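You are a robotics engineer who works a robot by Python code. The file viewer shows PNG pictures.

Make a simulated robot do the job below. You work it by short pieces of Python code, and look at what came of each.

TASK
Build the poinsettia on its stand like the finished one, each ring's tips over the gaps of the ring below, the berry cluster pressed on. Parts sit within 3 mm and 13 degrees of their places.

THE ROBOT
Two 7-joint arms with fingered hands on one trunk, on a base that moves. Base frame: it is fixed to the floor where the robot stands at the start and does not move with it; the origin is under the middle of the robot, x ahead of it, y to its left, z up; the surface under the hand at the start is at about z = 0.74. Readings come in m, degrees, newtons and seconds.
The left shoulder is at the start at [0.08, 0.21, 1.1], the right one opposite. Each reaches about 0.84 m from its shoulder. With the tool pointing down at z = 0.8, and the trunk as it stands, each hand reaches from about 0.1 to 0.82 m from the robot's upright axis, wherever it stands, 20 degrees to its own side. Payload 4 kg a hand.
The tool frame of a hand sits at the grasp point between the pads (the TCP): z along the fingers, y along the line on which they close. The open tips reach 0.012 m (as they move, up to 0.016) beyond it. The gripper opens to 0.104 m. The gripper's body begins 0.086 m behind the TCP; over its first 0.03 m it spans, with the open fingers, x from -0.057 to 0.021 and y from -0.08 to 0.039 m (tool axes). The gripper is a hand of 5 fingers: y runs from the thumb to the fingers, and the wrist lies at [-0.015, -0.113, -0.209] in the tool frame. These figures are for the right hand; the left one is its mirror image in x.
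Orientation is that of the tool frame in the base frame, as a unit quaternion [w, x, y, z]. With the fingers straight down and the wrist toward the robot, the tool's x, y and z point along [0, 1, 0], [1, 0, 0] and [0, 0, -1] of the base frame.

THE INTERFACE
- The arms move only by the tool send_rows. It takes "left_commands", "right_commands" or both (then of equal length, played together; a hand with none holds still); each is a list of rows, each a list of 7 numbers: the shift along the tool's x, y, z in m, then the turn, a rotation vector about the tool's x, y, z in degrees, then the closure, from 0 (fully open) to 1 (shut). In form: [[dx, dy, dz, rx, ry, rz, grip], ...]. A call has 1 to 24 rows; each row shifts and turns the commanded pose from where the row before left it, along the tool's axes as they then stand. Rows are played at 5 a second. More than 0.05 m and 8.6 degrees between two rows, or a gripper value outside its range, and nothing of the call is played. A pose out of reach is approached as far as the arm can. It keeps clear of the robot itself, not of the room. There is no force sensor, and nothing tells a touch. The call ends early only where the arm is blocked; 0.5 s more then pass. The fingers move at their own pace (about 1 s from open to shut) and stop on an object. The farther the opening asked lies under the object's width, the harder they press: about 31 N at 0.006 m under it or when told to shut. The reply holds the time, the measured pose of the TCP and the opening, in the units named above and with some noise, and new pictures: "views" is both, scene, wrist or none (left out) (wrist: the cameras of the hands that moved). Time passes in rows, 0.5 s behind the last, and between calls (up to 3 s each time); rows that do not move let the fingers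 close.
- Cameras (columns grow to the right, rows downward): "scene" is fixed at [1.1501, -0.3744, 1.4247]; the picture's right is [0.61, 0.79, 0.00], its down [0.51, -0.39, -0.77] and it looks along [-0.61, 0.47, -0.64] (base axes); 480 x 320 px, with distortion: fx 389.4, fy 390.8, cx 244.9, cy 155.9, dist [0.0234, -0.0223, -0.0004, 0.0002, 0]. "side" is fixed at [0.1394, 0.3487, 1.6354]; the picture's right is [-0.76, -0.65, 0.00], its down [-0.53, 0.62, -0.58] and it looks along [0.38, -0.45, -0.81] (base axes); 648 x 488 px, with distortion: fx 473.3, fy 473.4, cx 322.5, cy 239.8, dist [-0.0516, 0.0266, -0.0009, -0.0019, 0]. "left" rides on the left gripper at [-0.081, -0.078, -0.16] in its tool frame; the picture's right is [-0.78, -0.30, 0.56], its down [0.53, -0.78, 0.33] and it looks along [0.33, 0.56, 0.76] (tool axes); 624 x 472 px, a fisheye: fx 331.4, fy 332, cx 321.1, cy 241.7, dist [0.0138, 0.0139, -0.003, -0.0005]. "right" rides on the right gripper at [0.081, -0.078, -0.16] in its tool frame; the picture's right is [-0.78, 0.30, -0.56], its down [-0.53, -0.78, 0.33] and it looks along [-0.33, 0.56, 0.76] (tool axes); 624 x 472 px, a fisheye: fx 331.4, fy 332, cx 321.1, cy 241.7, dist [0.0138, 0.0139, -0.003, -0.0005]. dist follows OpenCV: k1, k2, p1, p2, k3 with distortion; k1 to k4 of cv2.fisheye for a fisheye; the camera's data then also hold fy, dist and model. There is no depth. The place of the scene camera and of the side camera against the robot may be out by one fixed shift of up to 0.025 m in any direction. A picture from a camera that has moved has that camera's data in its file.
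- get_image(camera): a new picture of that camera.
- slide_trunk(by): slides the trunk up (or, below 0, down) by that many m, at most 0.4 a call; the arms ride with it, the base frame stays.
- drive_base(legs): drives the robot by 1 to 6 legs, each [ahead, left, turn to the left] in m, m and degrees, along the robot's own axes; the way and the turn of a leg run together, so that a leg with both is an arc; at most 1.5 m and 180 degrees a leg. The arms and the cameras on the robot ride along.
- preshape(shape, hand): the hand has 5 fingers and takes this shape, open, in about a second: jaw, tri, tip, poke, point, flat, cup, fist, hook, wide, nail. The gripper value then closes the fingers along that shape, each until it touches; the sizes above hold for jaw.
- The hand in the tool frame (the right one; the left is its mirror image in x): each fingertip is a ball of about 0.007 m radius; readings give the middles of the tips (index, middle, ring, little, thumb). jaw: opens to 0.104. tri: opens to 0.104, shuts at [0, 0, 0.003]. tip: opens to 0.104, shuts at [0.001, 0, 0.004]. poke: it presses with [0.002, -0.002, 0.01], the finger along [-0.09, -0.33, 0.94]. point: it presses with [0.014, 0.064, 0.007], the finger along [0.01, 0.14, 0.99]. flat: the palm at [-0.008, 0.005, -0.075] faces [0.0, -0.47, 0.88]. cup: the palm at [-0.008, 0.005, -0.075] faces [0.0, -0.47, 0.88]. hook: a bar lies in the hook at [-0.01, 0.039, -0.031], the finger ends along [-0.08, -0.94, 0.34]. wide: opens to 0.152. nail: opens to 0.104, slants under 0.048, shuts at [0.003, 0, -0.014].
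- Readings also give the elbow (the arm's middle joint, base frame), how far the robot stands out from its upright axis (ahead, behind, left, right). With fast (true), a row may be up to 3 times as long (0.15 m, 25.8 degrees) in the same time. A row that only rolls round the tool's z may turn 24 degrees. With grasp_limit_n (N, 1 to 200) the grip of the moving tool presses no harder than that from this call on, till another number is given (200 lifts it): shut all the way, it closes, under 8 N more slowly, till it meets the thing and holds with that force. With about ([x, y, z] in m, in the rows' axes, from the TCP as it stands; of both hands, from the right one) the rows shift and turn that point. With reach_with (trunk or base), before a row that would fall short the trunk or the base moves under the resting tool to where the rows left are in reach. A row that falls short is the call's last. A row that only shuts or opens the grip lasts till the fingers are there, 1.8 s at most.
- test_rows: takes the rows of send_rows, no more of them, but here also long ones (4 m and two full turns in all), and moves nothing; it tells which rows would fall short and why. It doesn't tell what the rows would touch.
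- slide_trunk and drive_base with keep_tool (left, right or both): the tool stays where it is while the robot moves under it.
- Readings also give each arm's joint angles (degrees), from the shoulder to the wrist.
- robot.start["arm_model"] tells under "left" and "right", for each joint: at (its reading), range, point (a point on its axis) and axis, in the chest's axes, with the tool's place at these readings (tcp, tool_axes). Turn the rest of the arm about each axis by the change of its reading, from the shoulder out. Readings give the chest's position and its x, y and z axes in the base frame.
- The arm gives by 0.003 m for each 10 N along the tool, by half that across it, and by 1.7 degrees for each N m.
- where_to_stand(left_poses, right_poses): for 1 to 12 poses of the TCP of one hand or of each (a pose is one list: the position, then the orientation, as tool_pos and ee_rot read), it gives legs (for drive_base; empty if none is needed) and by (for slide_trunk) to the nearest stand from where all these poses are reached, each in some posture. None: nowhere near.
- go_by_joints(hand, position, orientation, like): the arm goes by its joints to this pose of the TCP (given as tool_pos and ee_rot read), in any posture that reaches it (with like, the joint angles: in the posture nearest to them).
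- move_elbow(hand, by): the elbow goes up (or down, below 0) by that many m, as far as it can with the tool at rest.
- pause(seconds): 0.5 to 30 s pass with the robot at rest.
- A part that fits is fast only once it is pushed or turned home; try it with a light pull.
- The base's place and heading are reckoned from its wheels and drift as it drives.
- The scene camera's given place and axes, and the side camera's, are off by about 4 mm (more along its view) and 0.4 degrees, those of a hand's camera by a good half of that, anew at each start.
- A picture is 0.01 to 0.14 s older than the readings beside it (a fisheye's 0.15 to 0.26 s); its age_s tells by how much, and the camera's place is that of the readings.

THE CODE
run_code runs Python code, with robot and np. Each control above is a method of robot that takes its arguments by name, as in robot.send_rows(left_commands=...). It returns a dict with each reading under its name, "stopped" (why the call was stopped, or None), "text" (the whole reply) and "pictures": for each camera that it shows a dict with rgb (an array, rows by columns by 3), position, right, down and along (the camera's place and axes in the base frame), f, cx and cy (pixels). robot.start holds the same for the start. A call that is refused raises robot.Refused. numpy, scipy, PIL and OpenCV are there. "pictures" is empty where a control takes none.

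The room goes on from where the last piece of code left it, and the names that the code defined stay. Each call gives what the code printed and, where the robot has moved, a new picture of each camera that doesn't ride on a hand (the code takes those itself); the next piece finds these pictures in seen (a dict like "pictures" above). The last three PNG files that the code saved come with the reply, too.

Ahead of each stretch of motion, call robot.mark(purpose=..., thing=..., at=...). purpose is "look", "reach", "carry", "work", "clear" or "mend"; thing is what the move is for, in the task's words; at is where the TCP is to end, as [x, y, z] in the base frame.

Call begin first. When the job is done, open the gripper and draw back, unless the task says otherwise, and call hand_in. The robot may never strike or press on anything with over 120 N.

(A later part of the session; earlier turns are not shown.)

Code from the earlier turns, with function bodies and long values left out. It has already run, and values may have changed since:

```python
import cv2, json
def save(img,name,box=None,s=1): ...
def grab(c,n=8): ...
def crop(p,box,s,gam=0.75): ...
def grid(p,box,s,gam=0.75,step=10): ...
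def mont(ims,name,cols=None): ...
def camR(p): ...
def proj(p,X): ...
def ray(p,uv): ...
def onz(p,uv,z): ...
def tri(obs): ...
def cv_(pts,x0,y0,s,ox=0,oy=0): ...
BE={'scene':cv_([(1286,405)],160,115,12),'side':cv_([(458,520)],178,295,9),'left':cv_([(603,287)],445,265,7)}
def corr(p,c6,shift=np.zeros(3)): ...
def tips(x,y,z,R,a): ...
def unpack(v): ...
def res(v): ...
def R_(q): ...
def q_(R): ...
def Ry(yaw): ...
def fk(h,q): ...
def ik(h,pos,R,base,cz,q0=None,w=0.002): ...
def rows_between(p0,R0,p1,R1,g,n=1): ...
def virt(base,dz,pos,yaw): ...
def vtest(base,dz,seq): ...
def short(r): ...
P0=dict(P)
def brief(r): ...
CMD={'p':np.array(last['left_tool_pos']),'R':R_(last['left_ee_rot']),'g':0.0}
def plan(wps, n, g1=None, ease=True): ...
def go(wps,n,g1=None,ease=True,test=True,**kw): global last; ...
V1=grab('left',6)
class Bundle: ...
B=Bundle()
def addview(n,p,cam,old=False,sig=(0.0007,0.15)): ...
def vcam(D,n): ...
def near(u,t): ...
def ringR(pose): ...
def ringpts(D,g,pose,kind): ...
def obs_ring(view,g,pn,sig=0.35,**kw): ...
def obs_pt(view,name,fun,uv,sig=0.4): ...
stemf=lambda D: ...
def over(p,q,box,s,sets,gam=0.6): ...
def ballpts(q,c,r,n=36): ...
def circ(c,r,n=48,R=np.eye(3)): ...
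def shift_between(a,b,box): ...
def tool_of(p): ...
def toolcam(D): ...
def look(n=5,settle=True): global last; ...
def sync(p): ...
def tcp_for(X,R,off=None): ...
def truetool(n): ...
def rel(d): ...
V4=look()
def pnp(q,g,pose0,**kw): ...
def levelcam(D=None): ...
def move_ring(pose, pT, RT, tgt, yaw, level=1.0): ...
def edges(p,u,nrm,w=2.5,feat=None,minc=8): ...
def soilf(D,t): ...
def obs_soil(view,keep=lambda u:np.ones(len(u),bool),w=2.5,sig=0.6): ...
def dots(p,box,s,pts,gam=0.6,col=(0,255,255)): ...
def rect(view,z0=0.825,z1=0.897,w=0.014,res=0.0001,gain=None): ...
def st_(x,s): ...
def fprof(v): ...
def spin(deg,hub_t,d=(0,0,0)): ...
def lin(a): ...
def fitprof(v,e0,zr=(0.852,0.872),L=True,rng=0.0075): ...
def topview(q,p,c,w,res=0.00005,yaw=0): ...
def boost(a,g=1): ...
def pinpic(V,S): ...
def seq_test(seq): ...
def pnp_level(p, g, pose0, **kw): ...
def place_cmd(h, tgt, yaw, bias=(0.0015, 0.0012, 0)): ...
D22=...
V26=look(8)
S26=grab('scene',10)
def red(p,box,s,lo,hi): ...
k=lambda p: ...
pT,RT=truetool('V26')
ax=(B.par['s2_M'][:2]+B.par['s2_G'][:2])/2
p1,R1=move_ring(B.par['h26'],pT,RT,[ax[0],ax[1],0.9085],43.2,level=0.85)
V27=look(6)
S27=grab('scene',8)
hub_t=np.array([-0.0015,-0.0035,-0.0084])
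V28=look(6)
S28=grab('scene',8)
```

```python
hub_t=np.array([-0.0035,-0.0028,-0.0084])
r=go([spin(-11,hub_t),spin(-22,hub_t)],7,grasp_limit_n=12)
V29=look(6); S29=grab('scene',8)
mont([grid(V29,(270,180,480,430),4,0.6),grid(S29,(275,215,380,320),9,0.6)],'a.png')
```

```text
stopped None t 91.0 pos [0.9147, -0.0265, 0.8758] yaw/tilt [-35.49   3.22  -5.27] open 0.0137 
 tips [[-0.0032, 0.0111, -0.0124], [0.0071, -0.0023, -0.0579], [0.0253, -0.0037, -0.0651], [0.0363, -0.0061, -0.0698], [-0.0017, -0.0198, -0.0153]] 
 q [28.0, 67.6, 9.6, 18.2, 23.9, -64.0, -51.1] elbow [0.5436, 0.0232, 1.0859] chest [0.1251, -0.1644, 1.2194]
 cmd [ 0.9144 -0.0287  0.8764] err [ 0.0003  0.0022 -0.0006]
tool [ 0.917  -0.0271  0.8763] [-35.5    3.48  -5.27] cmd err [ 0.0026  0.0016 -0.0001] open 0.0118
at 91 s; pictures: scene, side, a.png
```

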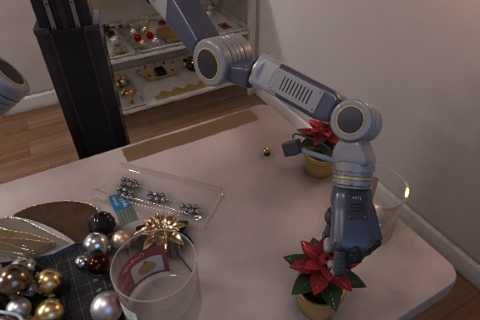

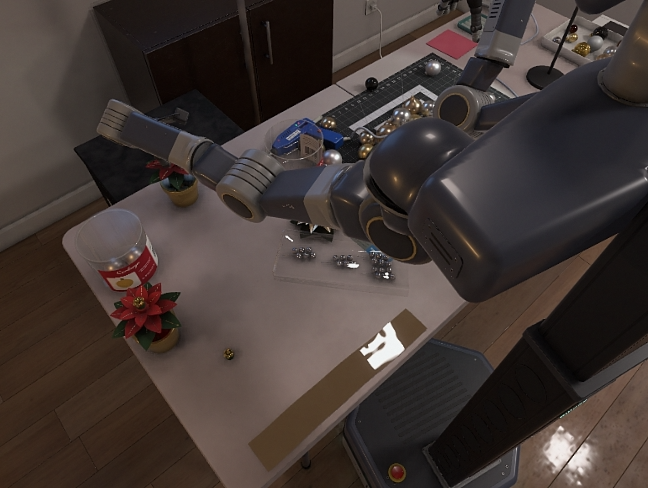

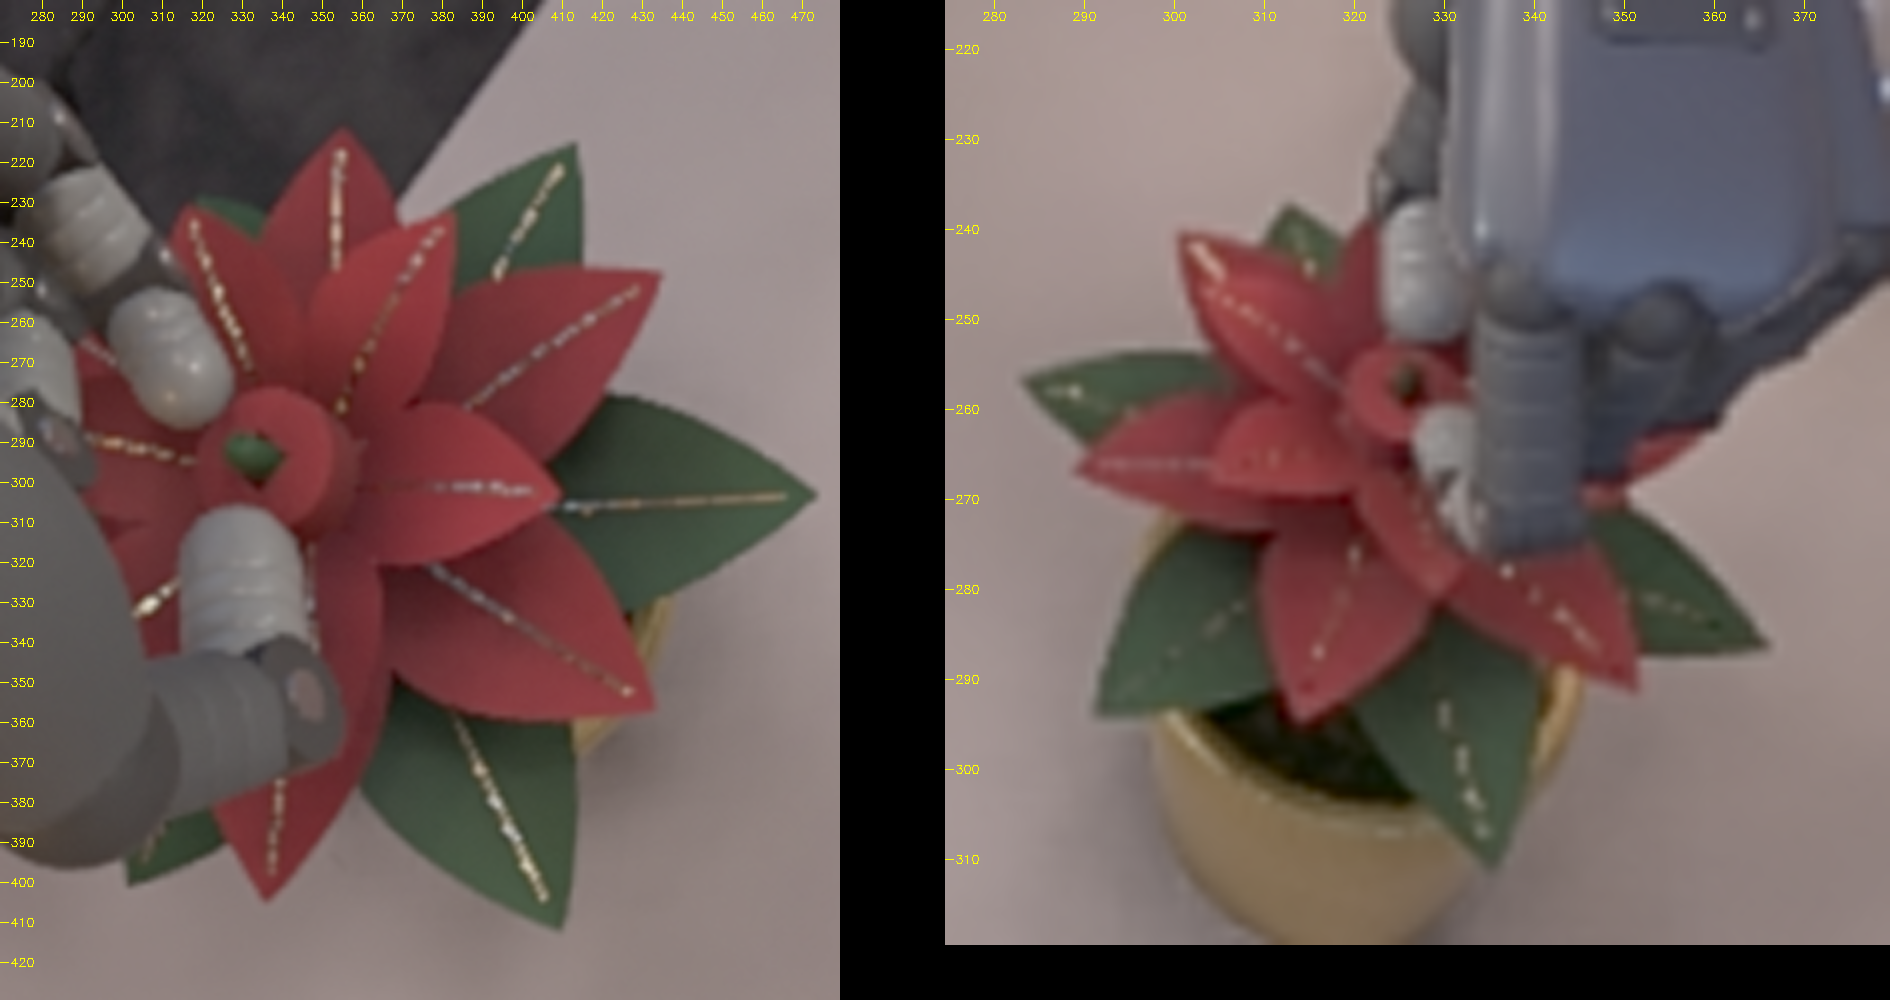

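```python
addview('V29',V29,'left',sig=(0.0009,0.15)); addview('S29',S29,'scene',True)
B.add('s3_G',[0.9107,-0.027,0.8537,30,0,0]); B.add('s3_M',[0.9107,-0.027,0.8683,-1,0,0]); B.add('s3_S',[0.9107,-0.027,0.884,22,0,0])
k=lambda p:cv_(p,270,180,4)
obs_ring('V29','G','s3_G',sig=0.5,tips=k([(577,141),(819,494),(563,933),(126,888)]))
obs_ring('V29','M','s3_M',sig=0.5,tips=k([(345,125),(665,273),(657,712),(266,905)]))
obs_ring('V29','S','s3_S',sig=0.5,tips=k([(190,202),(456,210),(564,494)]),circ=k([(270,387),(318,410),(333,460),(318,505),(205,450),(228,402)]))
k=lambda p:cv_(p,275,215,9,945)
obs_ring('S29','G','s3_G',tips=k([(1290,201),(1017,380),(1092,717),(1495,875),(1774,648)]))
obs_ring('S29','M','s3_M',tips=k([(1178,231),(1071,470),(1302,727),(1640,695)]))
obs_ring('S29','S','s3_S',sig=0.7,tips=k([(1209,480),(1443,597)]))
B.solve(['s3_G','s3_M','s3_S','v_V29'],quiet=True); B.show('s3_G','s3_M','s3_S')
print({k:round(float(np.sqrt(np.mean(np.square(g(B.par))))),1) for k,g in B.fs[-6:]})
pT,RT=truetool('V29'); print('hub in tool',RT.T@(B.par['s3_S'][:3]-pT))
```

```text
s3_G [ 0.9111 -0.0302  0.8552 28.8274  0.0013  0.0024] +- [0.0004 0.0005 0.0008 0.1648 0.0064 0.0077]
s3_M [ 0.9112 -0.0301  0.8689 -2.8316 -0.006   0.0026] +- [0.0004 0.0005 0.0008 0.2001 0.0089 0.0089]
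s3_S [ 0.911  -0.0305  0.8835 19.3773 -0.0205  0.0044] +- [0.0006 0.0005 0.0011 0.3132 0.0168 0.014 ]
{'V29:s3_G': 0.4, 'V29:s3_M': 0.5, 'V29:s3_S': 1.2, 'S29:s3_G': 0.4, 'S29:s3_M': 0.9, 'S29:s3_S': 0.6}
hub in tool [-0.0071 -0.0021 -0.0059]
at 91 s; pictures: none, as the robot has not moved
```

```python
hub_t=np.array([-0.0071,-0.0021,-0.0059])
robot.mark(purpose='work',thing='small red ring',at=[0.915,-0.027,0.876])
r=go([spin(9,hub_t)],3,grasp_limit_n=7)
V30=look(5); S30=grab('scene',6)
mont([grid(V30,(270,180,480,430),4,0.6),grid(S30,(275,215,380,320),9,0.6)],'a.png')
```

```text
stopped None t 93.2 pos [0.9145, -0.0253, 0.8756] yaw/tilt [-26.73   2.43  -5.67] open 0.0157 
 tips [[-0.0032, 0.0106, -0.013], [0.009, -0.0039, -0.054], [0.025, -0.0046, -0.0612], [0.0363, -0.0078, -0.0674], [-0.0014, -0.02, -0.0159]] 
 q [26.3, 61.4, 8.6, 29.9, 20.1, -64.0, -39.2] elbow [0.5291, 0.0138, 1.0576] chest [0.1256, -0.1644, 1.2194]
 cmd [ 0.9137 -0.0278  0.8764] err [ 0.0008  0.0025 -0.0008]
tool [ 0.9151 -0.026   0.8761] [-26.68   2.47  -5.6 ] cmd err [ 0.0014  0.0018 -0.0003] open 0.0157
at 94 s; pictures: scene, side, a.png
```

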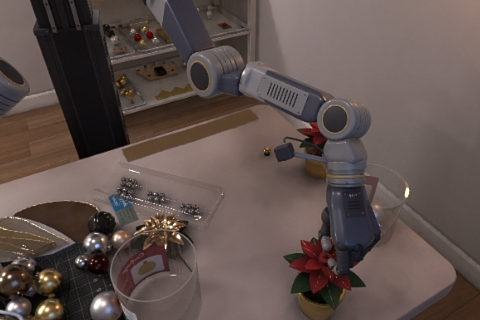

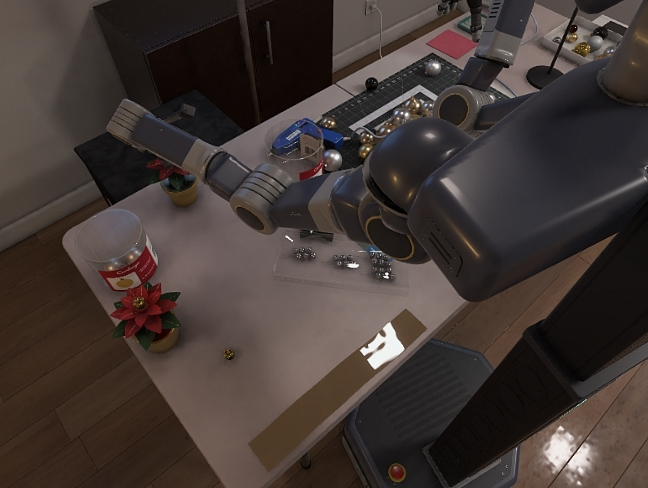

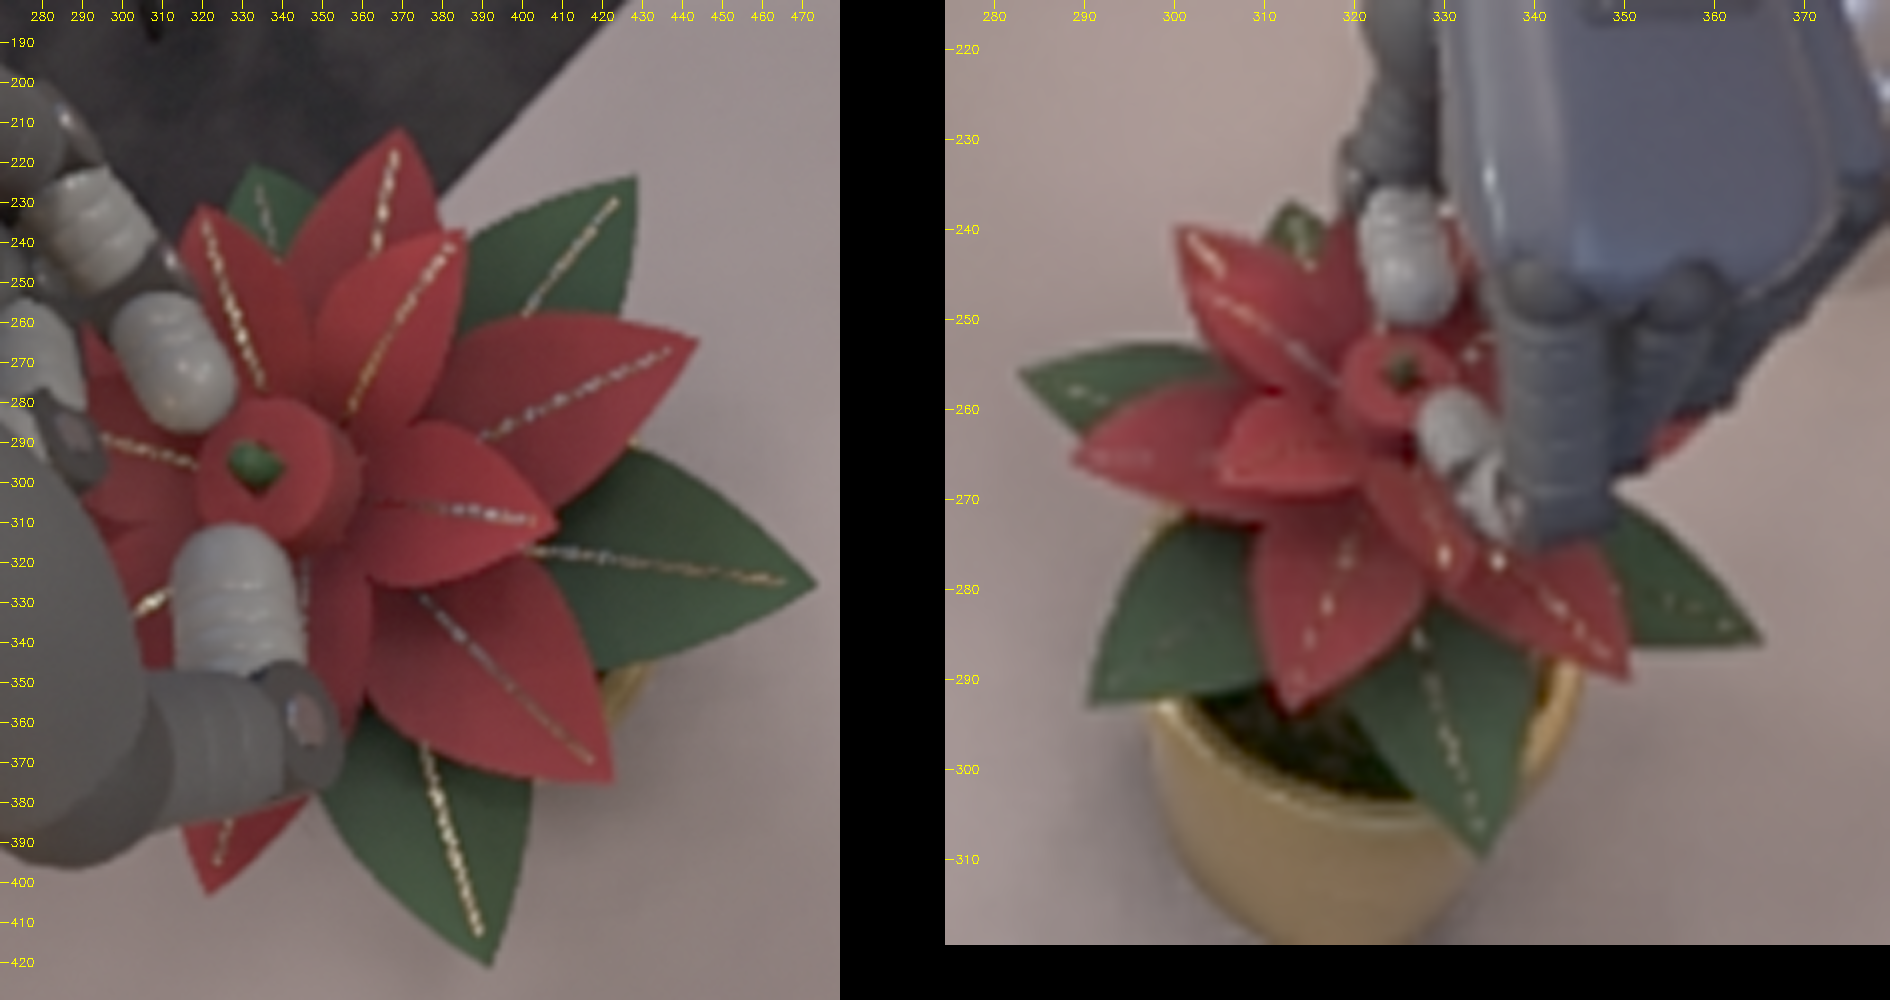

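```python
D=B.par
qV4=corr(V4,D['m_left']); qV1=vcam(D,'V1'); qV2=vcam(D,'V2')
print('centre berry',tri([(qV1,cv_([(668,135)],300,200,6)[0]),(qV4,cv_([(935,125)],215,170,5)[0]),(vcam(D,'left0'),BE['left'][0])]))
b=D['berry']; ims=[]
for q,p in [(vcam(D,'left0'),P0['left']),(qV1,V1),(qV4,V4)]:
    a=boost(topview(q,p,np.array([b[0],b[1],0.756]),0.02,0.0001)).copy(); cv2.circle(a,(200,200),80,(0,255,255),1); ims.append(a)
fin=tri([(vcam(D,'scene0'),(326,120.5)),(vcam(D,'left0'),(412.5,209)),(qV1,(181.5,96))]); print('model berry',fin)
for q,p in [(vcam(D,'left0'),P0['left']),(vcam(D,'D22'),D22)]:
    a=boost(topview(q,p,fin[0],0.02,0.0001)).copy(); ims.append(a)
def sideview(q,p,c,z0,z1,w=0.03,res=0.0001):
    d=np.r_[c[:2],0]-q['position']; az=np.arctan2(d[1],d[0]); a=np.array([np.sin(az),-np.cos(az),0]); xs=np.arange(-w,w,res); zs=np.arange(z1,z0,-res)
    X=np.r_[c[:2],0]+xs[None,:,None]*a+zs[:,None,None]*np.array([0,0,1.]); u=proj(q,X.reshape(-1,3)).reshape(len(zs),len(xs),2).astype(np.float32)
    im=np.clip(255*(np.clip(cv2.remap(p['rgbf'],u[...,0],u[...,1],cv2.INTER_LANCZOS4),0,255)/255)**0.6,0,255).astype(np.uint8).copy()
    for z in np.arange(np.ceil(z0*200)/200,z1,0.005):
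        y=int((z1-z)/res); cv2.line(im,(0,y),(12,y),(255,255,0),1); cv2.putText(im,'%.3f'%z,(14,y+4),0,0.4,(255,255,0),1)
    return im
mont(ims,'a.png')
mont([sideview(qV1,V1,fin[0],0.845,0.915),sideview(vcam(D,'scene0'),P0['scene'],b,0.725,0.775),sideview(qV4,V4,b,0.72,0.785)],'b.png')
```

```text
centre berry (array([0.5089, 0.185 , 0.7585]), [array([0.4, 0.7]), array([-1.6,  0.8]), array([ 0.7, -0.7])])
model berry (array([0.6438, 0.2507, 0.8969]), [array([-0.3,  0.2]), array([-0.4, -0.2]), array([-0.4,  0.2])])
at 94 s; pictures: a.png, b.png
```

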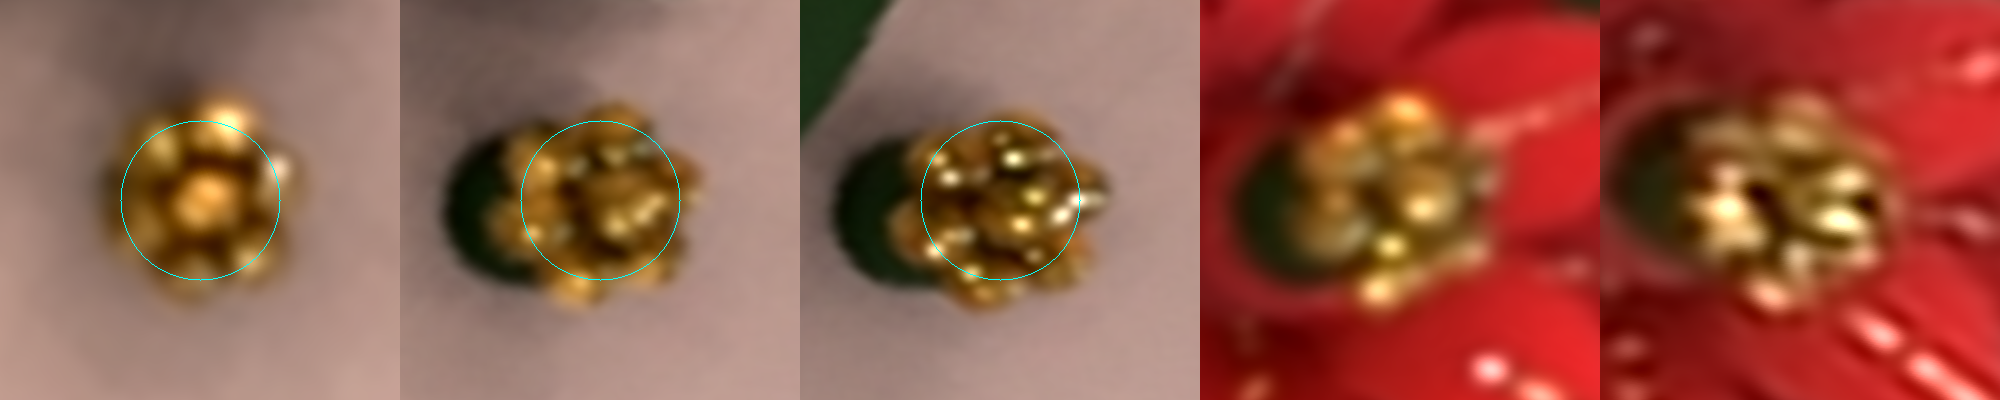

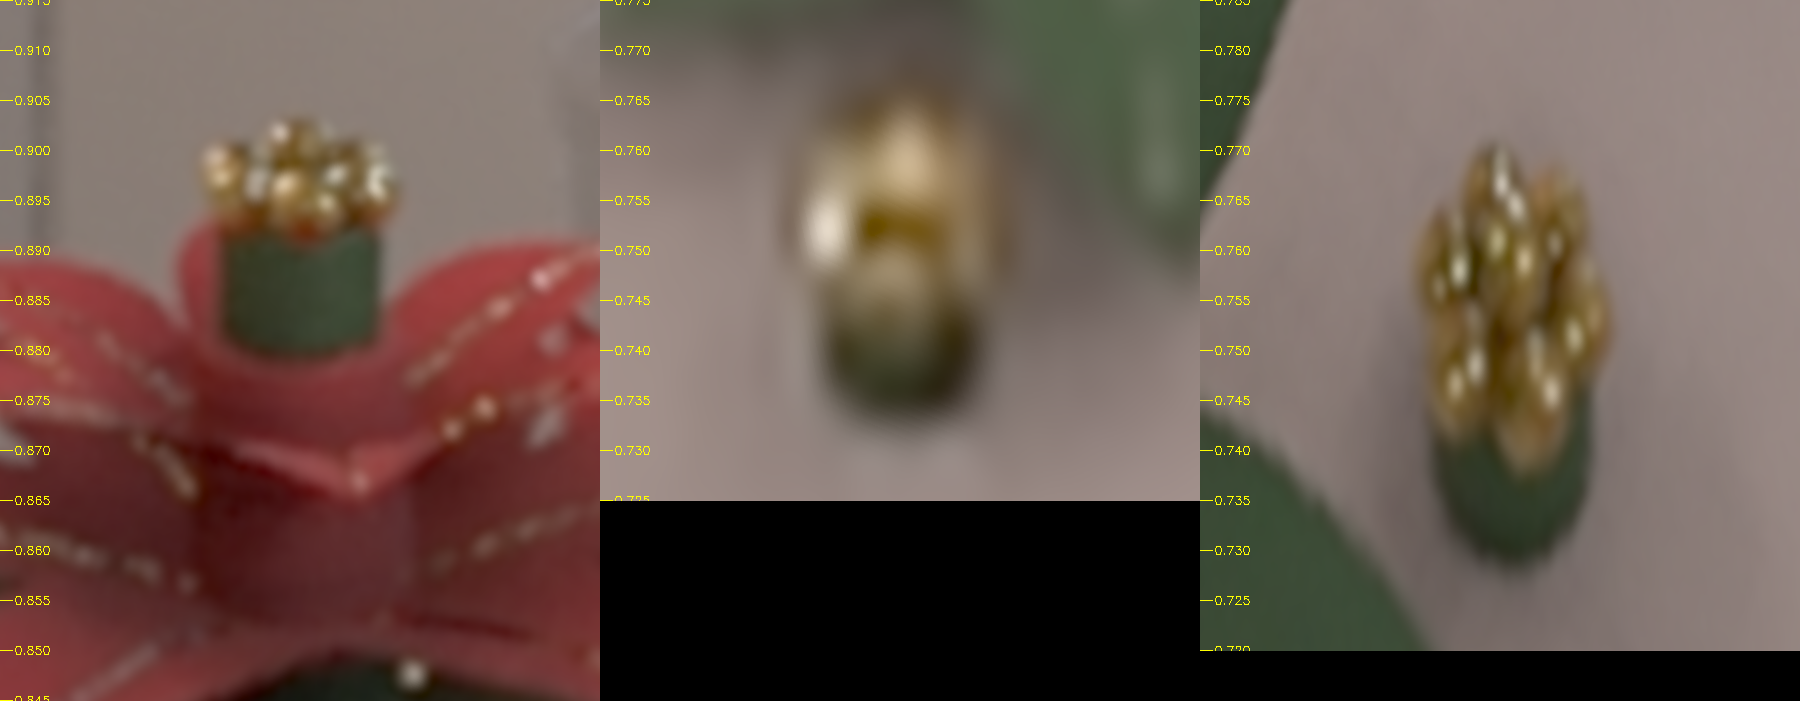

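```python
robot.mark(purpose='clear',thing='small red ring',at=[0.912,-0.026,0.91])
go([(CMD['p']+[0,0,0.001],CMD['R'])],4,0.70,test=False,grasp_limit_n=20)
p0=CMD['p'].copy(); R0=CMD['R']
go([(p0+[0,0,0.008],R0),(p0+[-0.004,0,0.034],Ry(-20))],4)
Vr3=grab('left',4)
b=np.array([0.5086,0.1855]); Rb=Ry(44)
robot.mark(purpose='reach',thing='berry cluster',at=[0.509,0.186,0.736])
r=go([((0.78,-0.01,0.915),Ry(-5)),((0.57,0.08,0.855),Ry(30)),(tcp_for([b[0]-0.002,b[1]-0.006,0.802],Rb),Rb),(tcp_for([b[0],b[1],0.770],Rb),Rb)],19)
if r:
    V31=look(6); S31=grab('scene',12); D31=grab('side',8)
    mont([grid(V31,(280,230,400,360),9,0.6)],'a.png')
    mont([grid(S31,(275,225,380,320),9,0.6),grid(D31,(135,135,220,215),10,0.6)],'b.png')
    mont([grid(Vr3,(280,200,490,430),5,0.6)],'c.png')
```

```text
stopped None t 95.5 pos [0.9133, -0.0259, 0.8763] yaw/tilt [-26.57   2.43  -5.68] open 0.0301 
 tips [[-0.0018, 0.0228, -0.0127], [0.0093, -0.0039, -0.0468], [0.025, -0.007, -0.0549], [0.036, -0.0075, -0.0623], [-0.0019, -0.023, -0.0152]] 
 q [26.3, 61.2, 8.6, 30.4, 20.1, -64.4, -39.1] elbow [0.526, 0.0132, 1.06] chest [0.1253, -0.1644, 1.2194]
 cmd [ 0.9137 -0.0278  0.8774] err [-0.0004  0.0019 -0.0011]
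stopped None t 96.7 pos [0.9103, -0.0255, 0.9119] yaw/tilt [-19.95  -0.04  -0.25] open 0.0301 
 tips [[-0.0018, 0.0228, -0.0127], [0.0093, -0.0039, -0.0468], [0.025, -0.007, -0.0549], [0.036, -0.0075, -0.0623], [-0.0019, -0.023, -0.0152]] 
 q [23.6, 57.3, 5.1, 44.8, 11.7, -68.2, -26.0] elbow [0.5166, 0.002, 1.0433] chest [0.1251, -0.1646, 1.2194]
 cmd [ 0.9097 -0.0278  0.9114] err [0.0006 0.0023 0.0005]
stopped None t 101.5 pos [0.5083, 0.1876, 0.7571] yaw/tilt [44.1   0.21  0.09] open 0.0301 
 tips [[-0.0018, 0.0228, -0.0127], [0.0093, -0.0039, -0.0468], [0.025, -0.007, -0.0549], [0.036, -0.0075, -0.0623], [-0.0019, -0.023, -0.0152]] 
 q [30.1, -21.2, 23.1, 109.7, -2.8, -54.6, 18.3] elbow [0.152, -0.0262, 0.9439] chest [0.1235, -0.1632, 1.2196]
 cmd [0.5076 0.187  0.7555] err [0.0007 0.0006 0.0016]
tool [0.5067 0.1878 0.7577] [44.15  0.13  0.02] cmd err [-0.0009  0.0008  0.0022] open 0.0301
at 102 s; pictures: scene, side, a.png, b.png, c.png
```

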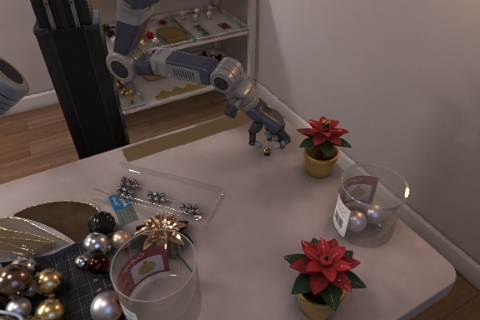

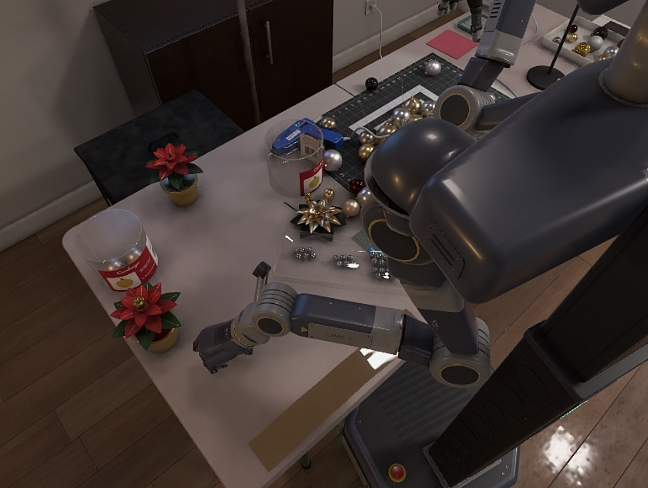

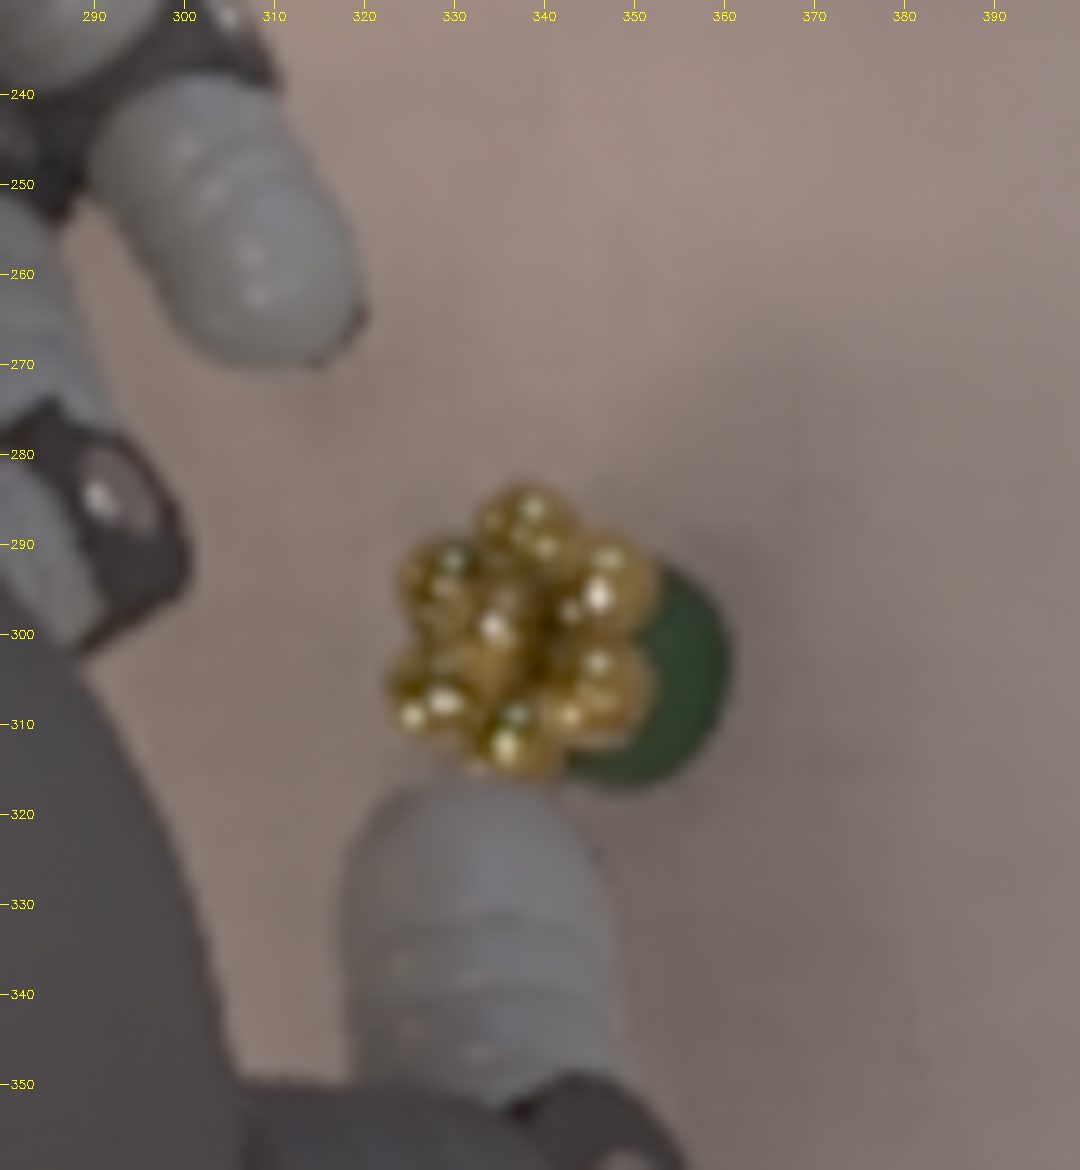

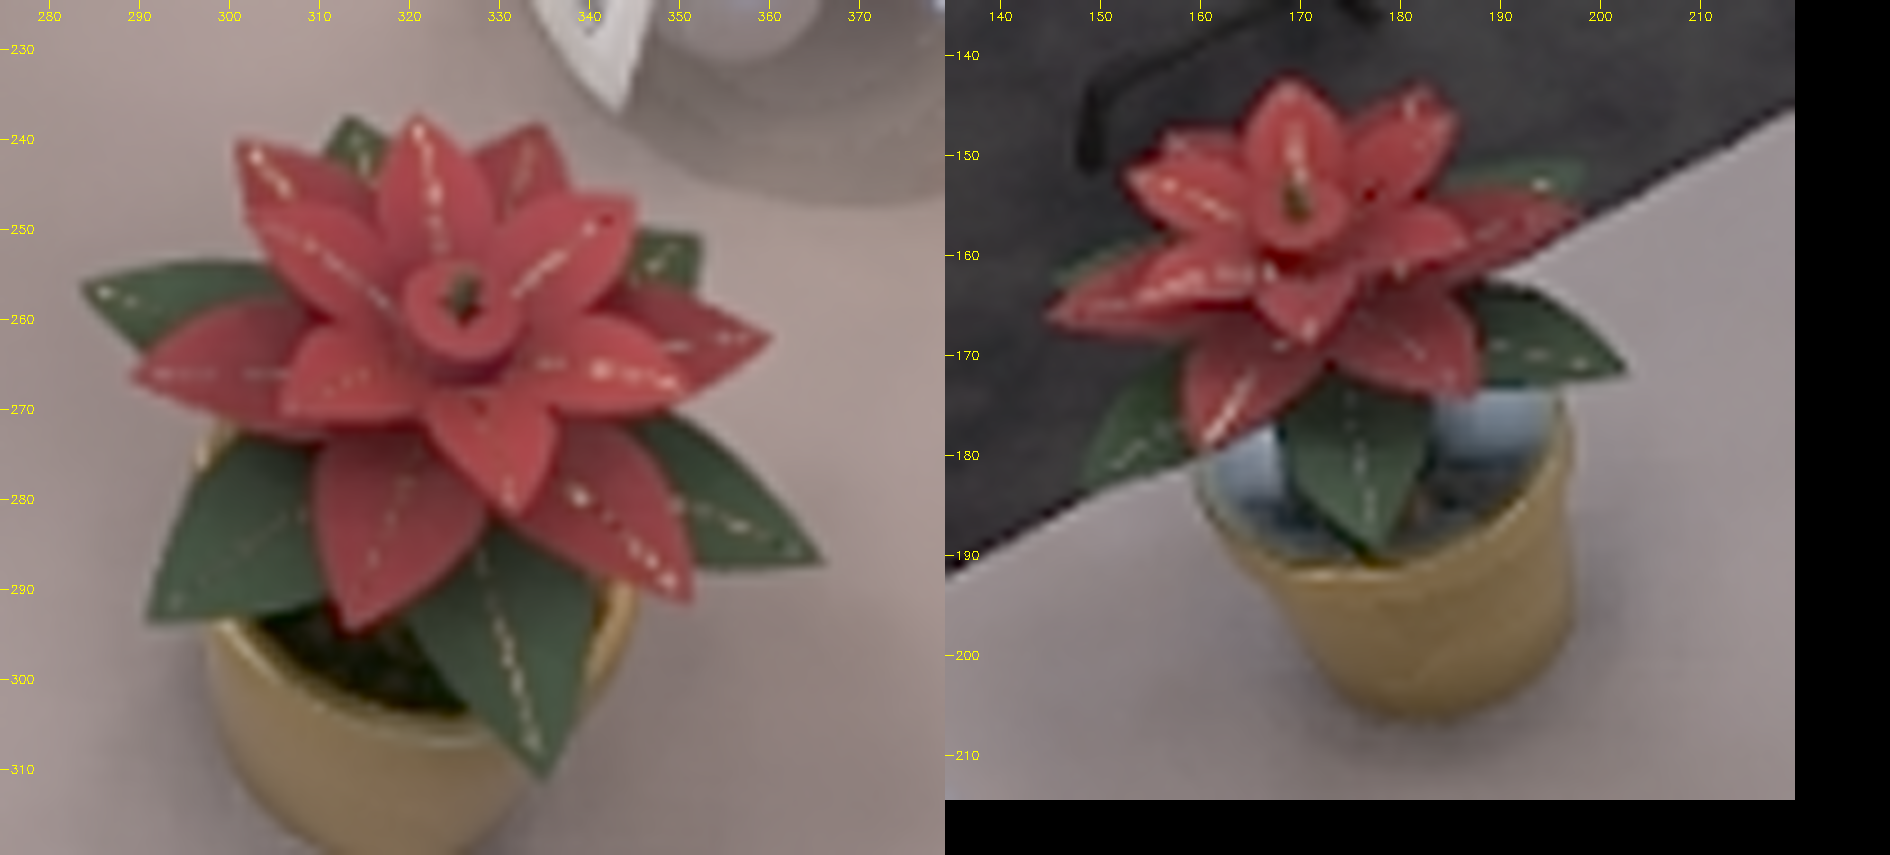

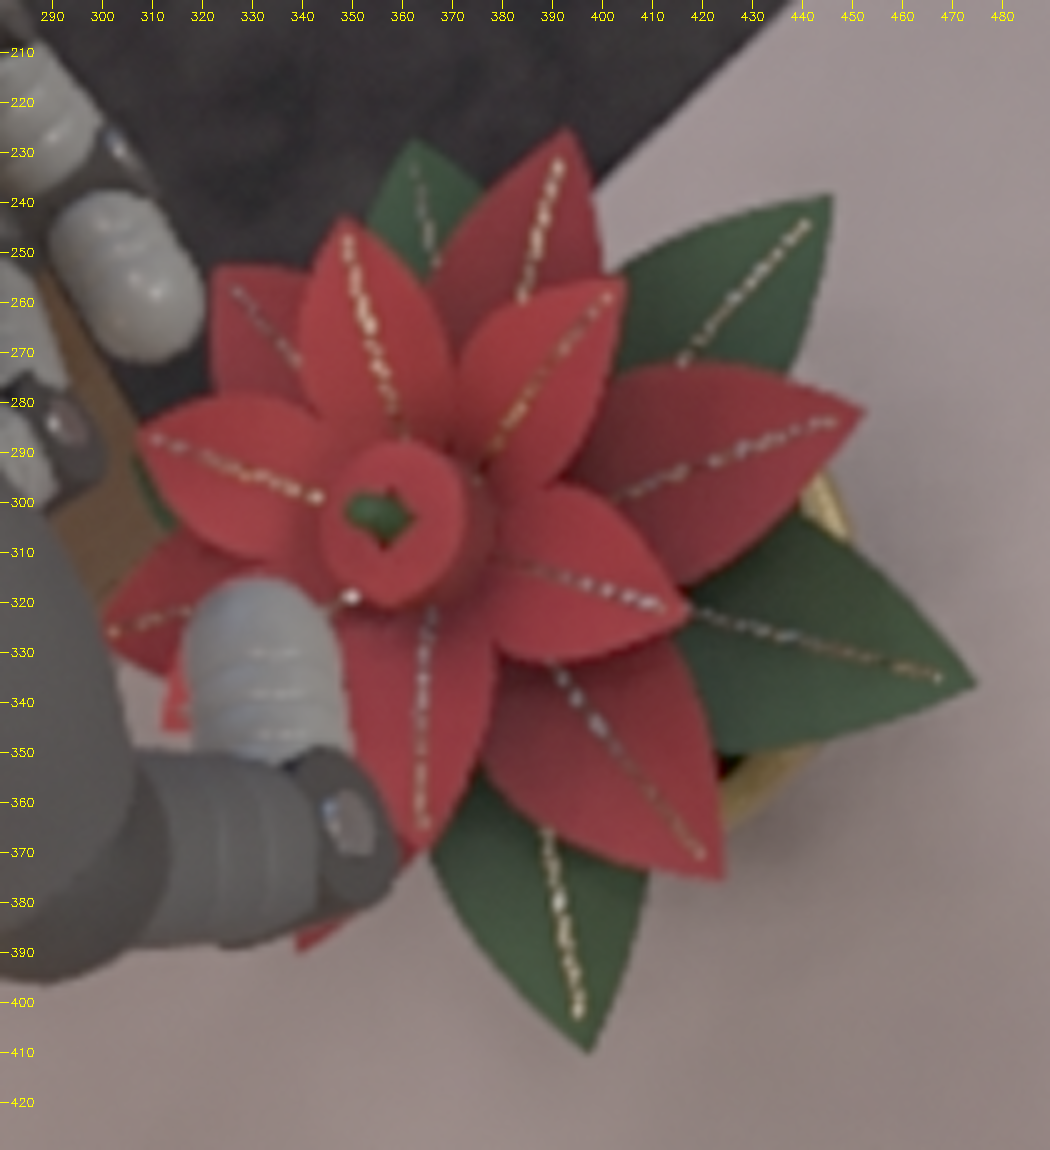

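```python
addview('S31',S31,'scene',True); addview('D31',D31,'side',True); addview('Vr3',Vr3,'left',sig=(0.001,0.15))
for g in 'GMS': B.add('s4_'+g,np.r_[B.par['s3_'+g][:4],0,0])
B.par['s4_S'][3]=25
k=lambda p:cv_(p,275,225,9)
obs_ring('S31','G','s4_G',tips=k([(350,113),(702,234),(827,565),(546,783),(145,625),(76,284)]))
obs_ring('S31','M','s4_M',tips=k([(234,138),(543,121),(775,336),(694,604),(347,636),(127,378)]))
obs_ring('S31','S','s4_S',sig=0.45,tips=k([(417,111),(637,197),(515,520),(279,414)]))
k=lambda p:cv_(p,280,200,5)
obs_ring('Vr3','G','s4_G',tips=k([(414,136),(834,193),(979,685),(591,1056)]))
obs_ring('Vr3','M','s4_M',tips=k([(213,265),(568,125),(868,411),(725,881),(295,954)]))
obs_ring('Vr3','S','s4_S',tips=k([(344,213),(627,277),(691,608),(134,434)]),circ=k([(402,440),(450,465),(465,515),(445,575),(390,607),(322,535),(345,470)]))
B.add('pin',[0.911,-0.03,0.8895])
obs_pt('Vr3','pin',lambda D:D['pin'],k([(364,511)]),0.3); obs_pt('S31','pin',lambda D:D['pin'],cv_([(464,285)],275,225,9),0.3)
B.solve(['s4_G','s4_M','s4_S','v_Vr3','pin'],quiet=True); B.show('s4_G','s4_M','s4_S','pin')
print({k:round(float(np.sqrt(np.mean(np.square(g(B.par))))),1) for k,g in B.fs[-8:]})
# berry: pose = centre of its underside
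B.add('g_B',[0.0068,0.015,0.008],[0.0005,0.0007,0.0002])
def obs_berry(view,pn,outer=None,bottom=None,sig=0.5):
    def f(D):
        q=vcam(D,view); pose=D[pn]; rb,hb,r0=D['g_B']; Rr=ringR(pose); r=[]
        if outer is not None: r.append(near(proj(q,tips(0,0,hb,rb,0)@Rr.T+pose[:3]),outer).ravel()/sig)
        if bottom is not None:
            n=Rr[:,2]; d=ray(q,bottom); X=q['position']+d*(((pose[:3]-q['position'])@n)/(d@n))[:,None]
            r.append((np.linalg.norm(X-pose[:3],axis=1)-r0)*q['f']/np.linalg.norm(pose[:3]-q['position'])/0.4)
        return np.concatenate(r)
    B.fs.append((view+':'+pn,f))
B.add('t_B',[0.5086,0.1855,0.739,14],[1,1,0.0007,100])
addview('V31',V31,'left',sig=(0.0008,0.15)); addview('V4',V4,'left',sig=(0.0009,0.15))
k=lambda p:cv_(p,280,230,9)
obs_berry('V31','t_B',k([(527,531),(606,586),(600,691),(520,738),(438,690),(447,585)]),k([(680,570),(720,615),(735,670),(715,740),(670,780),(620,793),(580,785)]))
k=lambda p:cv_(p,300,200,6)
obs_berry('V1','t_B',k([(690,99),(735,124),(722,183),(680,210),(630,180),(637,123)]),k([(772,190),(760,225),(735,247),(705,252),(765,160)]))
k=lambda p:cv_(p,215,170,5)
obs_berry('V4','t_B',k([(946,91),(984,112),(978,164),(933,190),(893,160),(900,113)]),k([(1029,175),(1015,213),(970,237),(935,225),(1018,143)]))
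B.solve(['t_B','g_B','v_V31','v_V4'],quiet=True); B.show('t_B','g_B','v_V31')
print({k:round(float(np.sqrt(np.mean(np.square(g(B.par))))),1) for k,g in B.fs[-3:]})
pT,RT=truetool('V31'); print('berry underside in tool',RT.T@(B.par['t_B'][:3]-pT), pT-CMD['p'])
```

```text
s4_G [ 0.9111 -0.0302  0.855  28.0038 -0.0062 -0.0012] +- [0.0003 0.0005 0.0008 0.1482 0.0066 0.0062]
s4_M [ 0.9112 -0.0303  0.8696 -3.4419  0.0048 -0.0092] +- [0.0003 0.0005 0.0008 0.1545 0.0062 0.006 ]
s4_S [ 0.9109 -0.0304  0.8824 25.7053  0.0051 -0.0039] +- [0.0004 0.0005 0.0008 0.2376 0.0101 0.0092]
pin [ 0.9109 -0.0302  0.8899] +- [0.0004 0.0005 0.0009]
{'S31:s4_G': 0.4, 'S31:s4_M': 0.8, 'S31:s4_S': 0.8, 'Vr3:s4_G': 0.8, 'Vr3:s4_M': 0.7, 'Vr3:s4_S': 1.6, 'Vr3:pin': 0.3, 'S31:pin': 0.7}
t_B [ 0.509   0.1852  0.7396 16.9052] +- [0.0004 0.0001 0.0007 0.7333]
g_B [0.0072 0.0146 0.0081] +- [0.0001 0.0003 0.0001]
v_V31 [ 0.0015  0.0001 -0.      0.0001 -0.0006  0.0001] +- [0.0004 0.0005 0.0007 0.0026 0.0026 0.0026]
{'V31:t_B': 0.8, 'V1:t_B': 1.0, 'V4:t_B': 0.7}
berry underside in tool [-0.0025 -0.0012  0.0181] [0.0006 0.0009 0.0022]
at 102 s; pictures: none, as the robot has not moved
```

```python
go([(rel([0.0,-0.0007,0.010]),CMD['R']),(rel([0.0,-0.0007,0.022]),CMD['R'])],4)
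Vb=grab('left',2)
go([(CMD['p'],CMD['R'])],1,1.0,test=False,grasp_limit_n=7)
V32=look(4)
mont([grid(Vb,(280,230,380,360),7,0.6),grid(V32,(280,230,380,360),7,0.6)],'a.png')
```

```text
stopped None t 103.1 pos [0.5061, 0.1866, 0.7327] yaw/tilt [44.1   0.26 -0.02] open 0.0301 
 tips [[-0.0018, 0.0228, -0.0127], [0.0093, -0.0039, -0.0468], [0.025, -0.007, -0.0549], [0.036, -0.0075, -0.0623], [-0.0019, -0.023, -0.0152]] 
 q [30.1, -21.6, 22.1, 105.6, -3.8, -50.2, 19.7] elbow [0.1514, -0.023, 0.9506] chest [0.1235, -0.1633, 1.2196]
 cmd [0.5071 0.1865 0.7335] err [-0.001   0.0001 -0.0008]
stopped None t 104.8 pos [0.506, 0.1867, 0.7328] yaw/tilt [44.1   0.21  0.09] open 0.0104 
 tips [[-0.0031, 0.012, -0.0127], [0.0082, -0.0036, -0.0517], [0.0249, -0.0069, -0.0606], [0.036, -0.0065, -0.0666], [-0.0024, -0.0152, -0.0149]] 
 q [30.1, -21.6, 22.1, 105.7, -3.8, -50.2, 19.7] elbow [0.1514, -0.023, 0.9506] chest [0.1235, -0.1633, 1.2196]
 cmd [0.5071 0.1865 0.7335] err [-0.0011  0.0002 -0.0007]
tool [0.5061 0.1866 0.7341] [44.1   0.1  -0.04] cmd err [-0.001   0.0001  0.0006] open 0.01
at 105 s; pictures: scene, side, a.png
```

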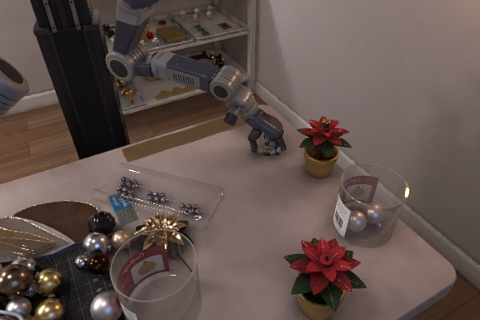

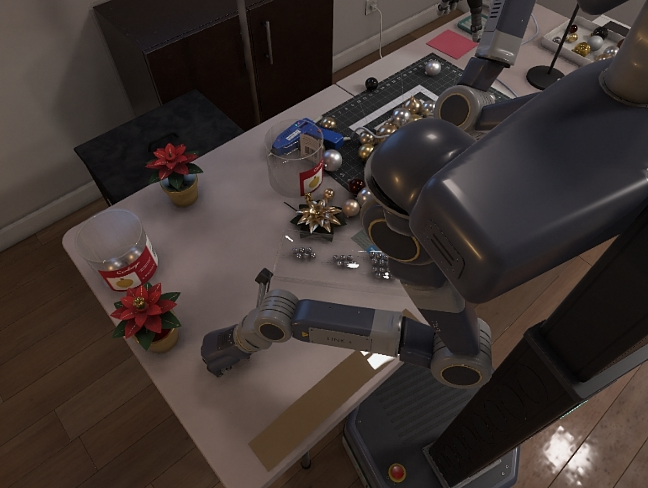

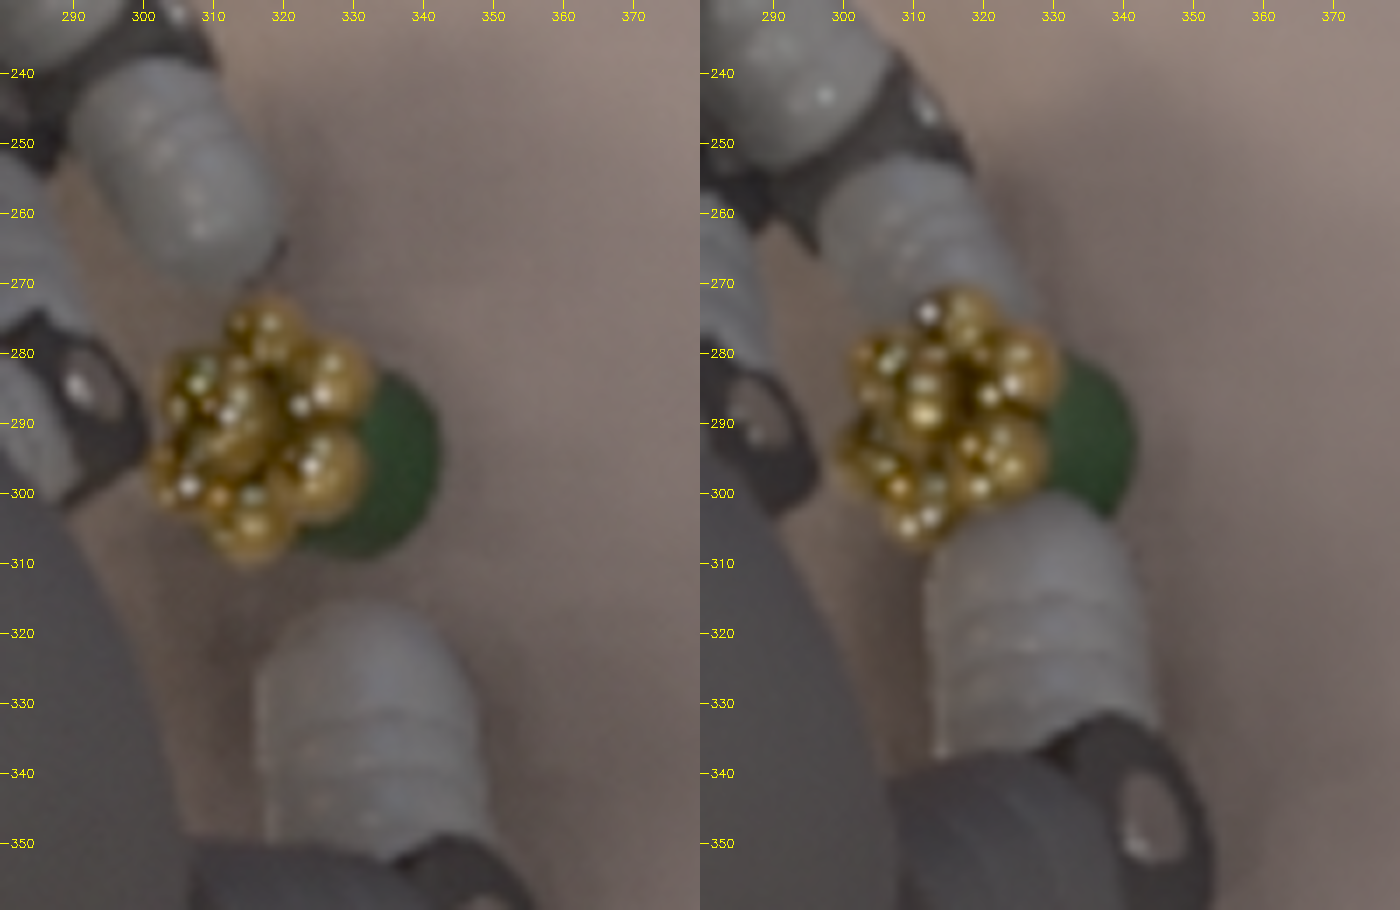

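```python
robot.mark(purpose='carry',thing='berry cluster',at=[0.913,-0.028,0.88])
go([(CMD['p']+[0,0,0.03],CMD['R'])],4)
V33=look(8); S33=grab('scene',8)
mont([grid(V33,(285,255,360,325),14,0.6),grid(S33,(245,120,290,165),16,0.6)],'a.png')
```

```text
stopped None t 106.5 pos [0.5071, 0.1865, 0.764] yaw/tilt [44.1   0.15 -0.06] open 0.0097 
 tips [[-0.0031, 0.012, -0.0127], [0.0096, -0.0022, -0.0591], [0.0246, -0.005, -0.0644], [0.0367, -0.0062, -0.0715], [-0.0029, -0.0139, -0.015]] 
 q [30.1, -21.4, 23.1, 111.3, -2.6, -56.0, 18.1] elbow [0.1532, -0.0239, 0.9455] chest [0.1235, -0.1632, 1.2196]
 cmd [0.5071 0.1865 0.7635] err [ 0.     -0.      0.0005]
tool [0.5064 0.1867 0.7649] [44.2   0.26 -0.01] cmd err [-0.0007  0.0002  0.0014] open 0.0097
at 107 s; pictures: scene, side
```

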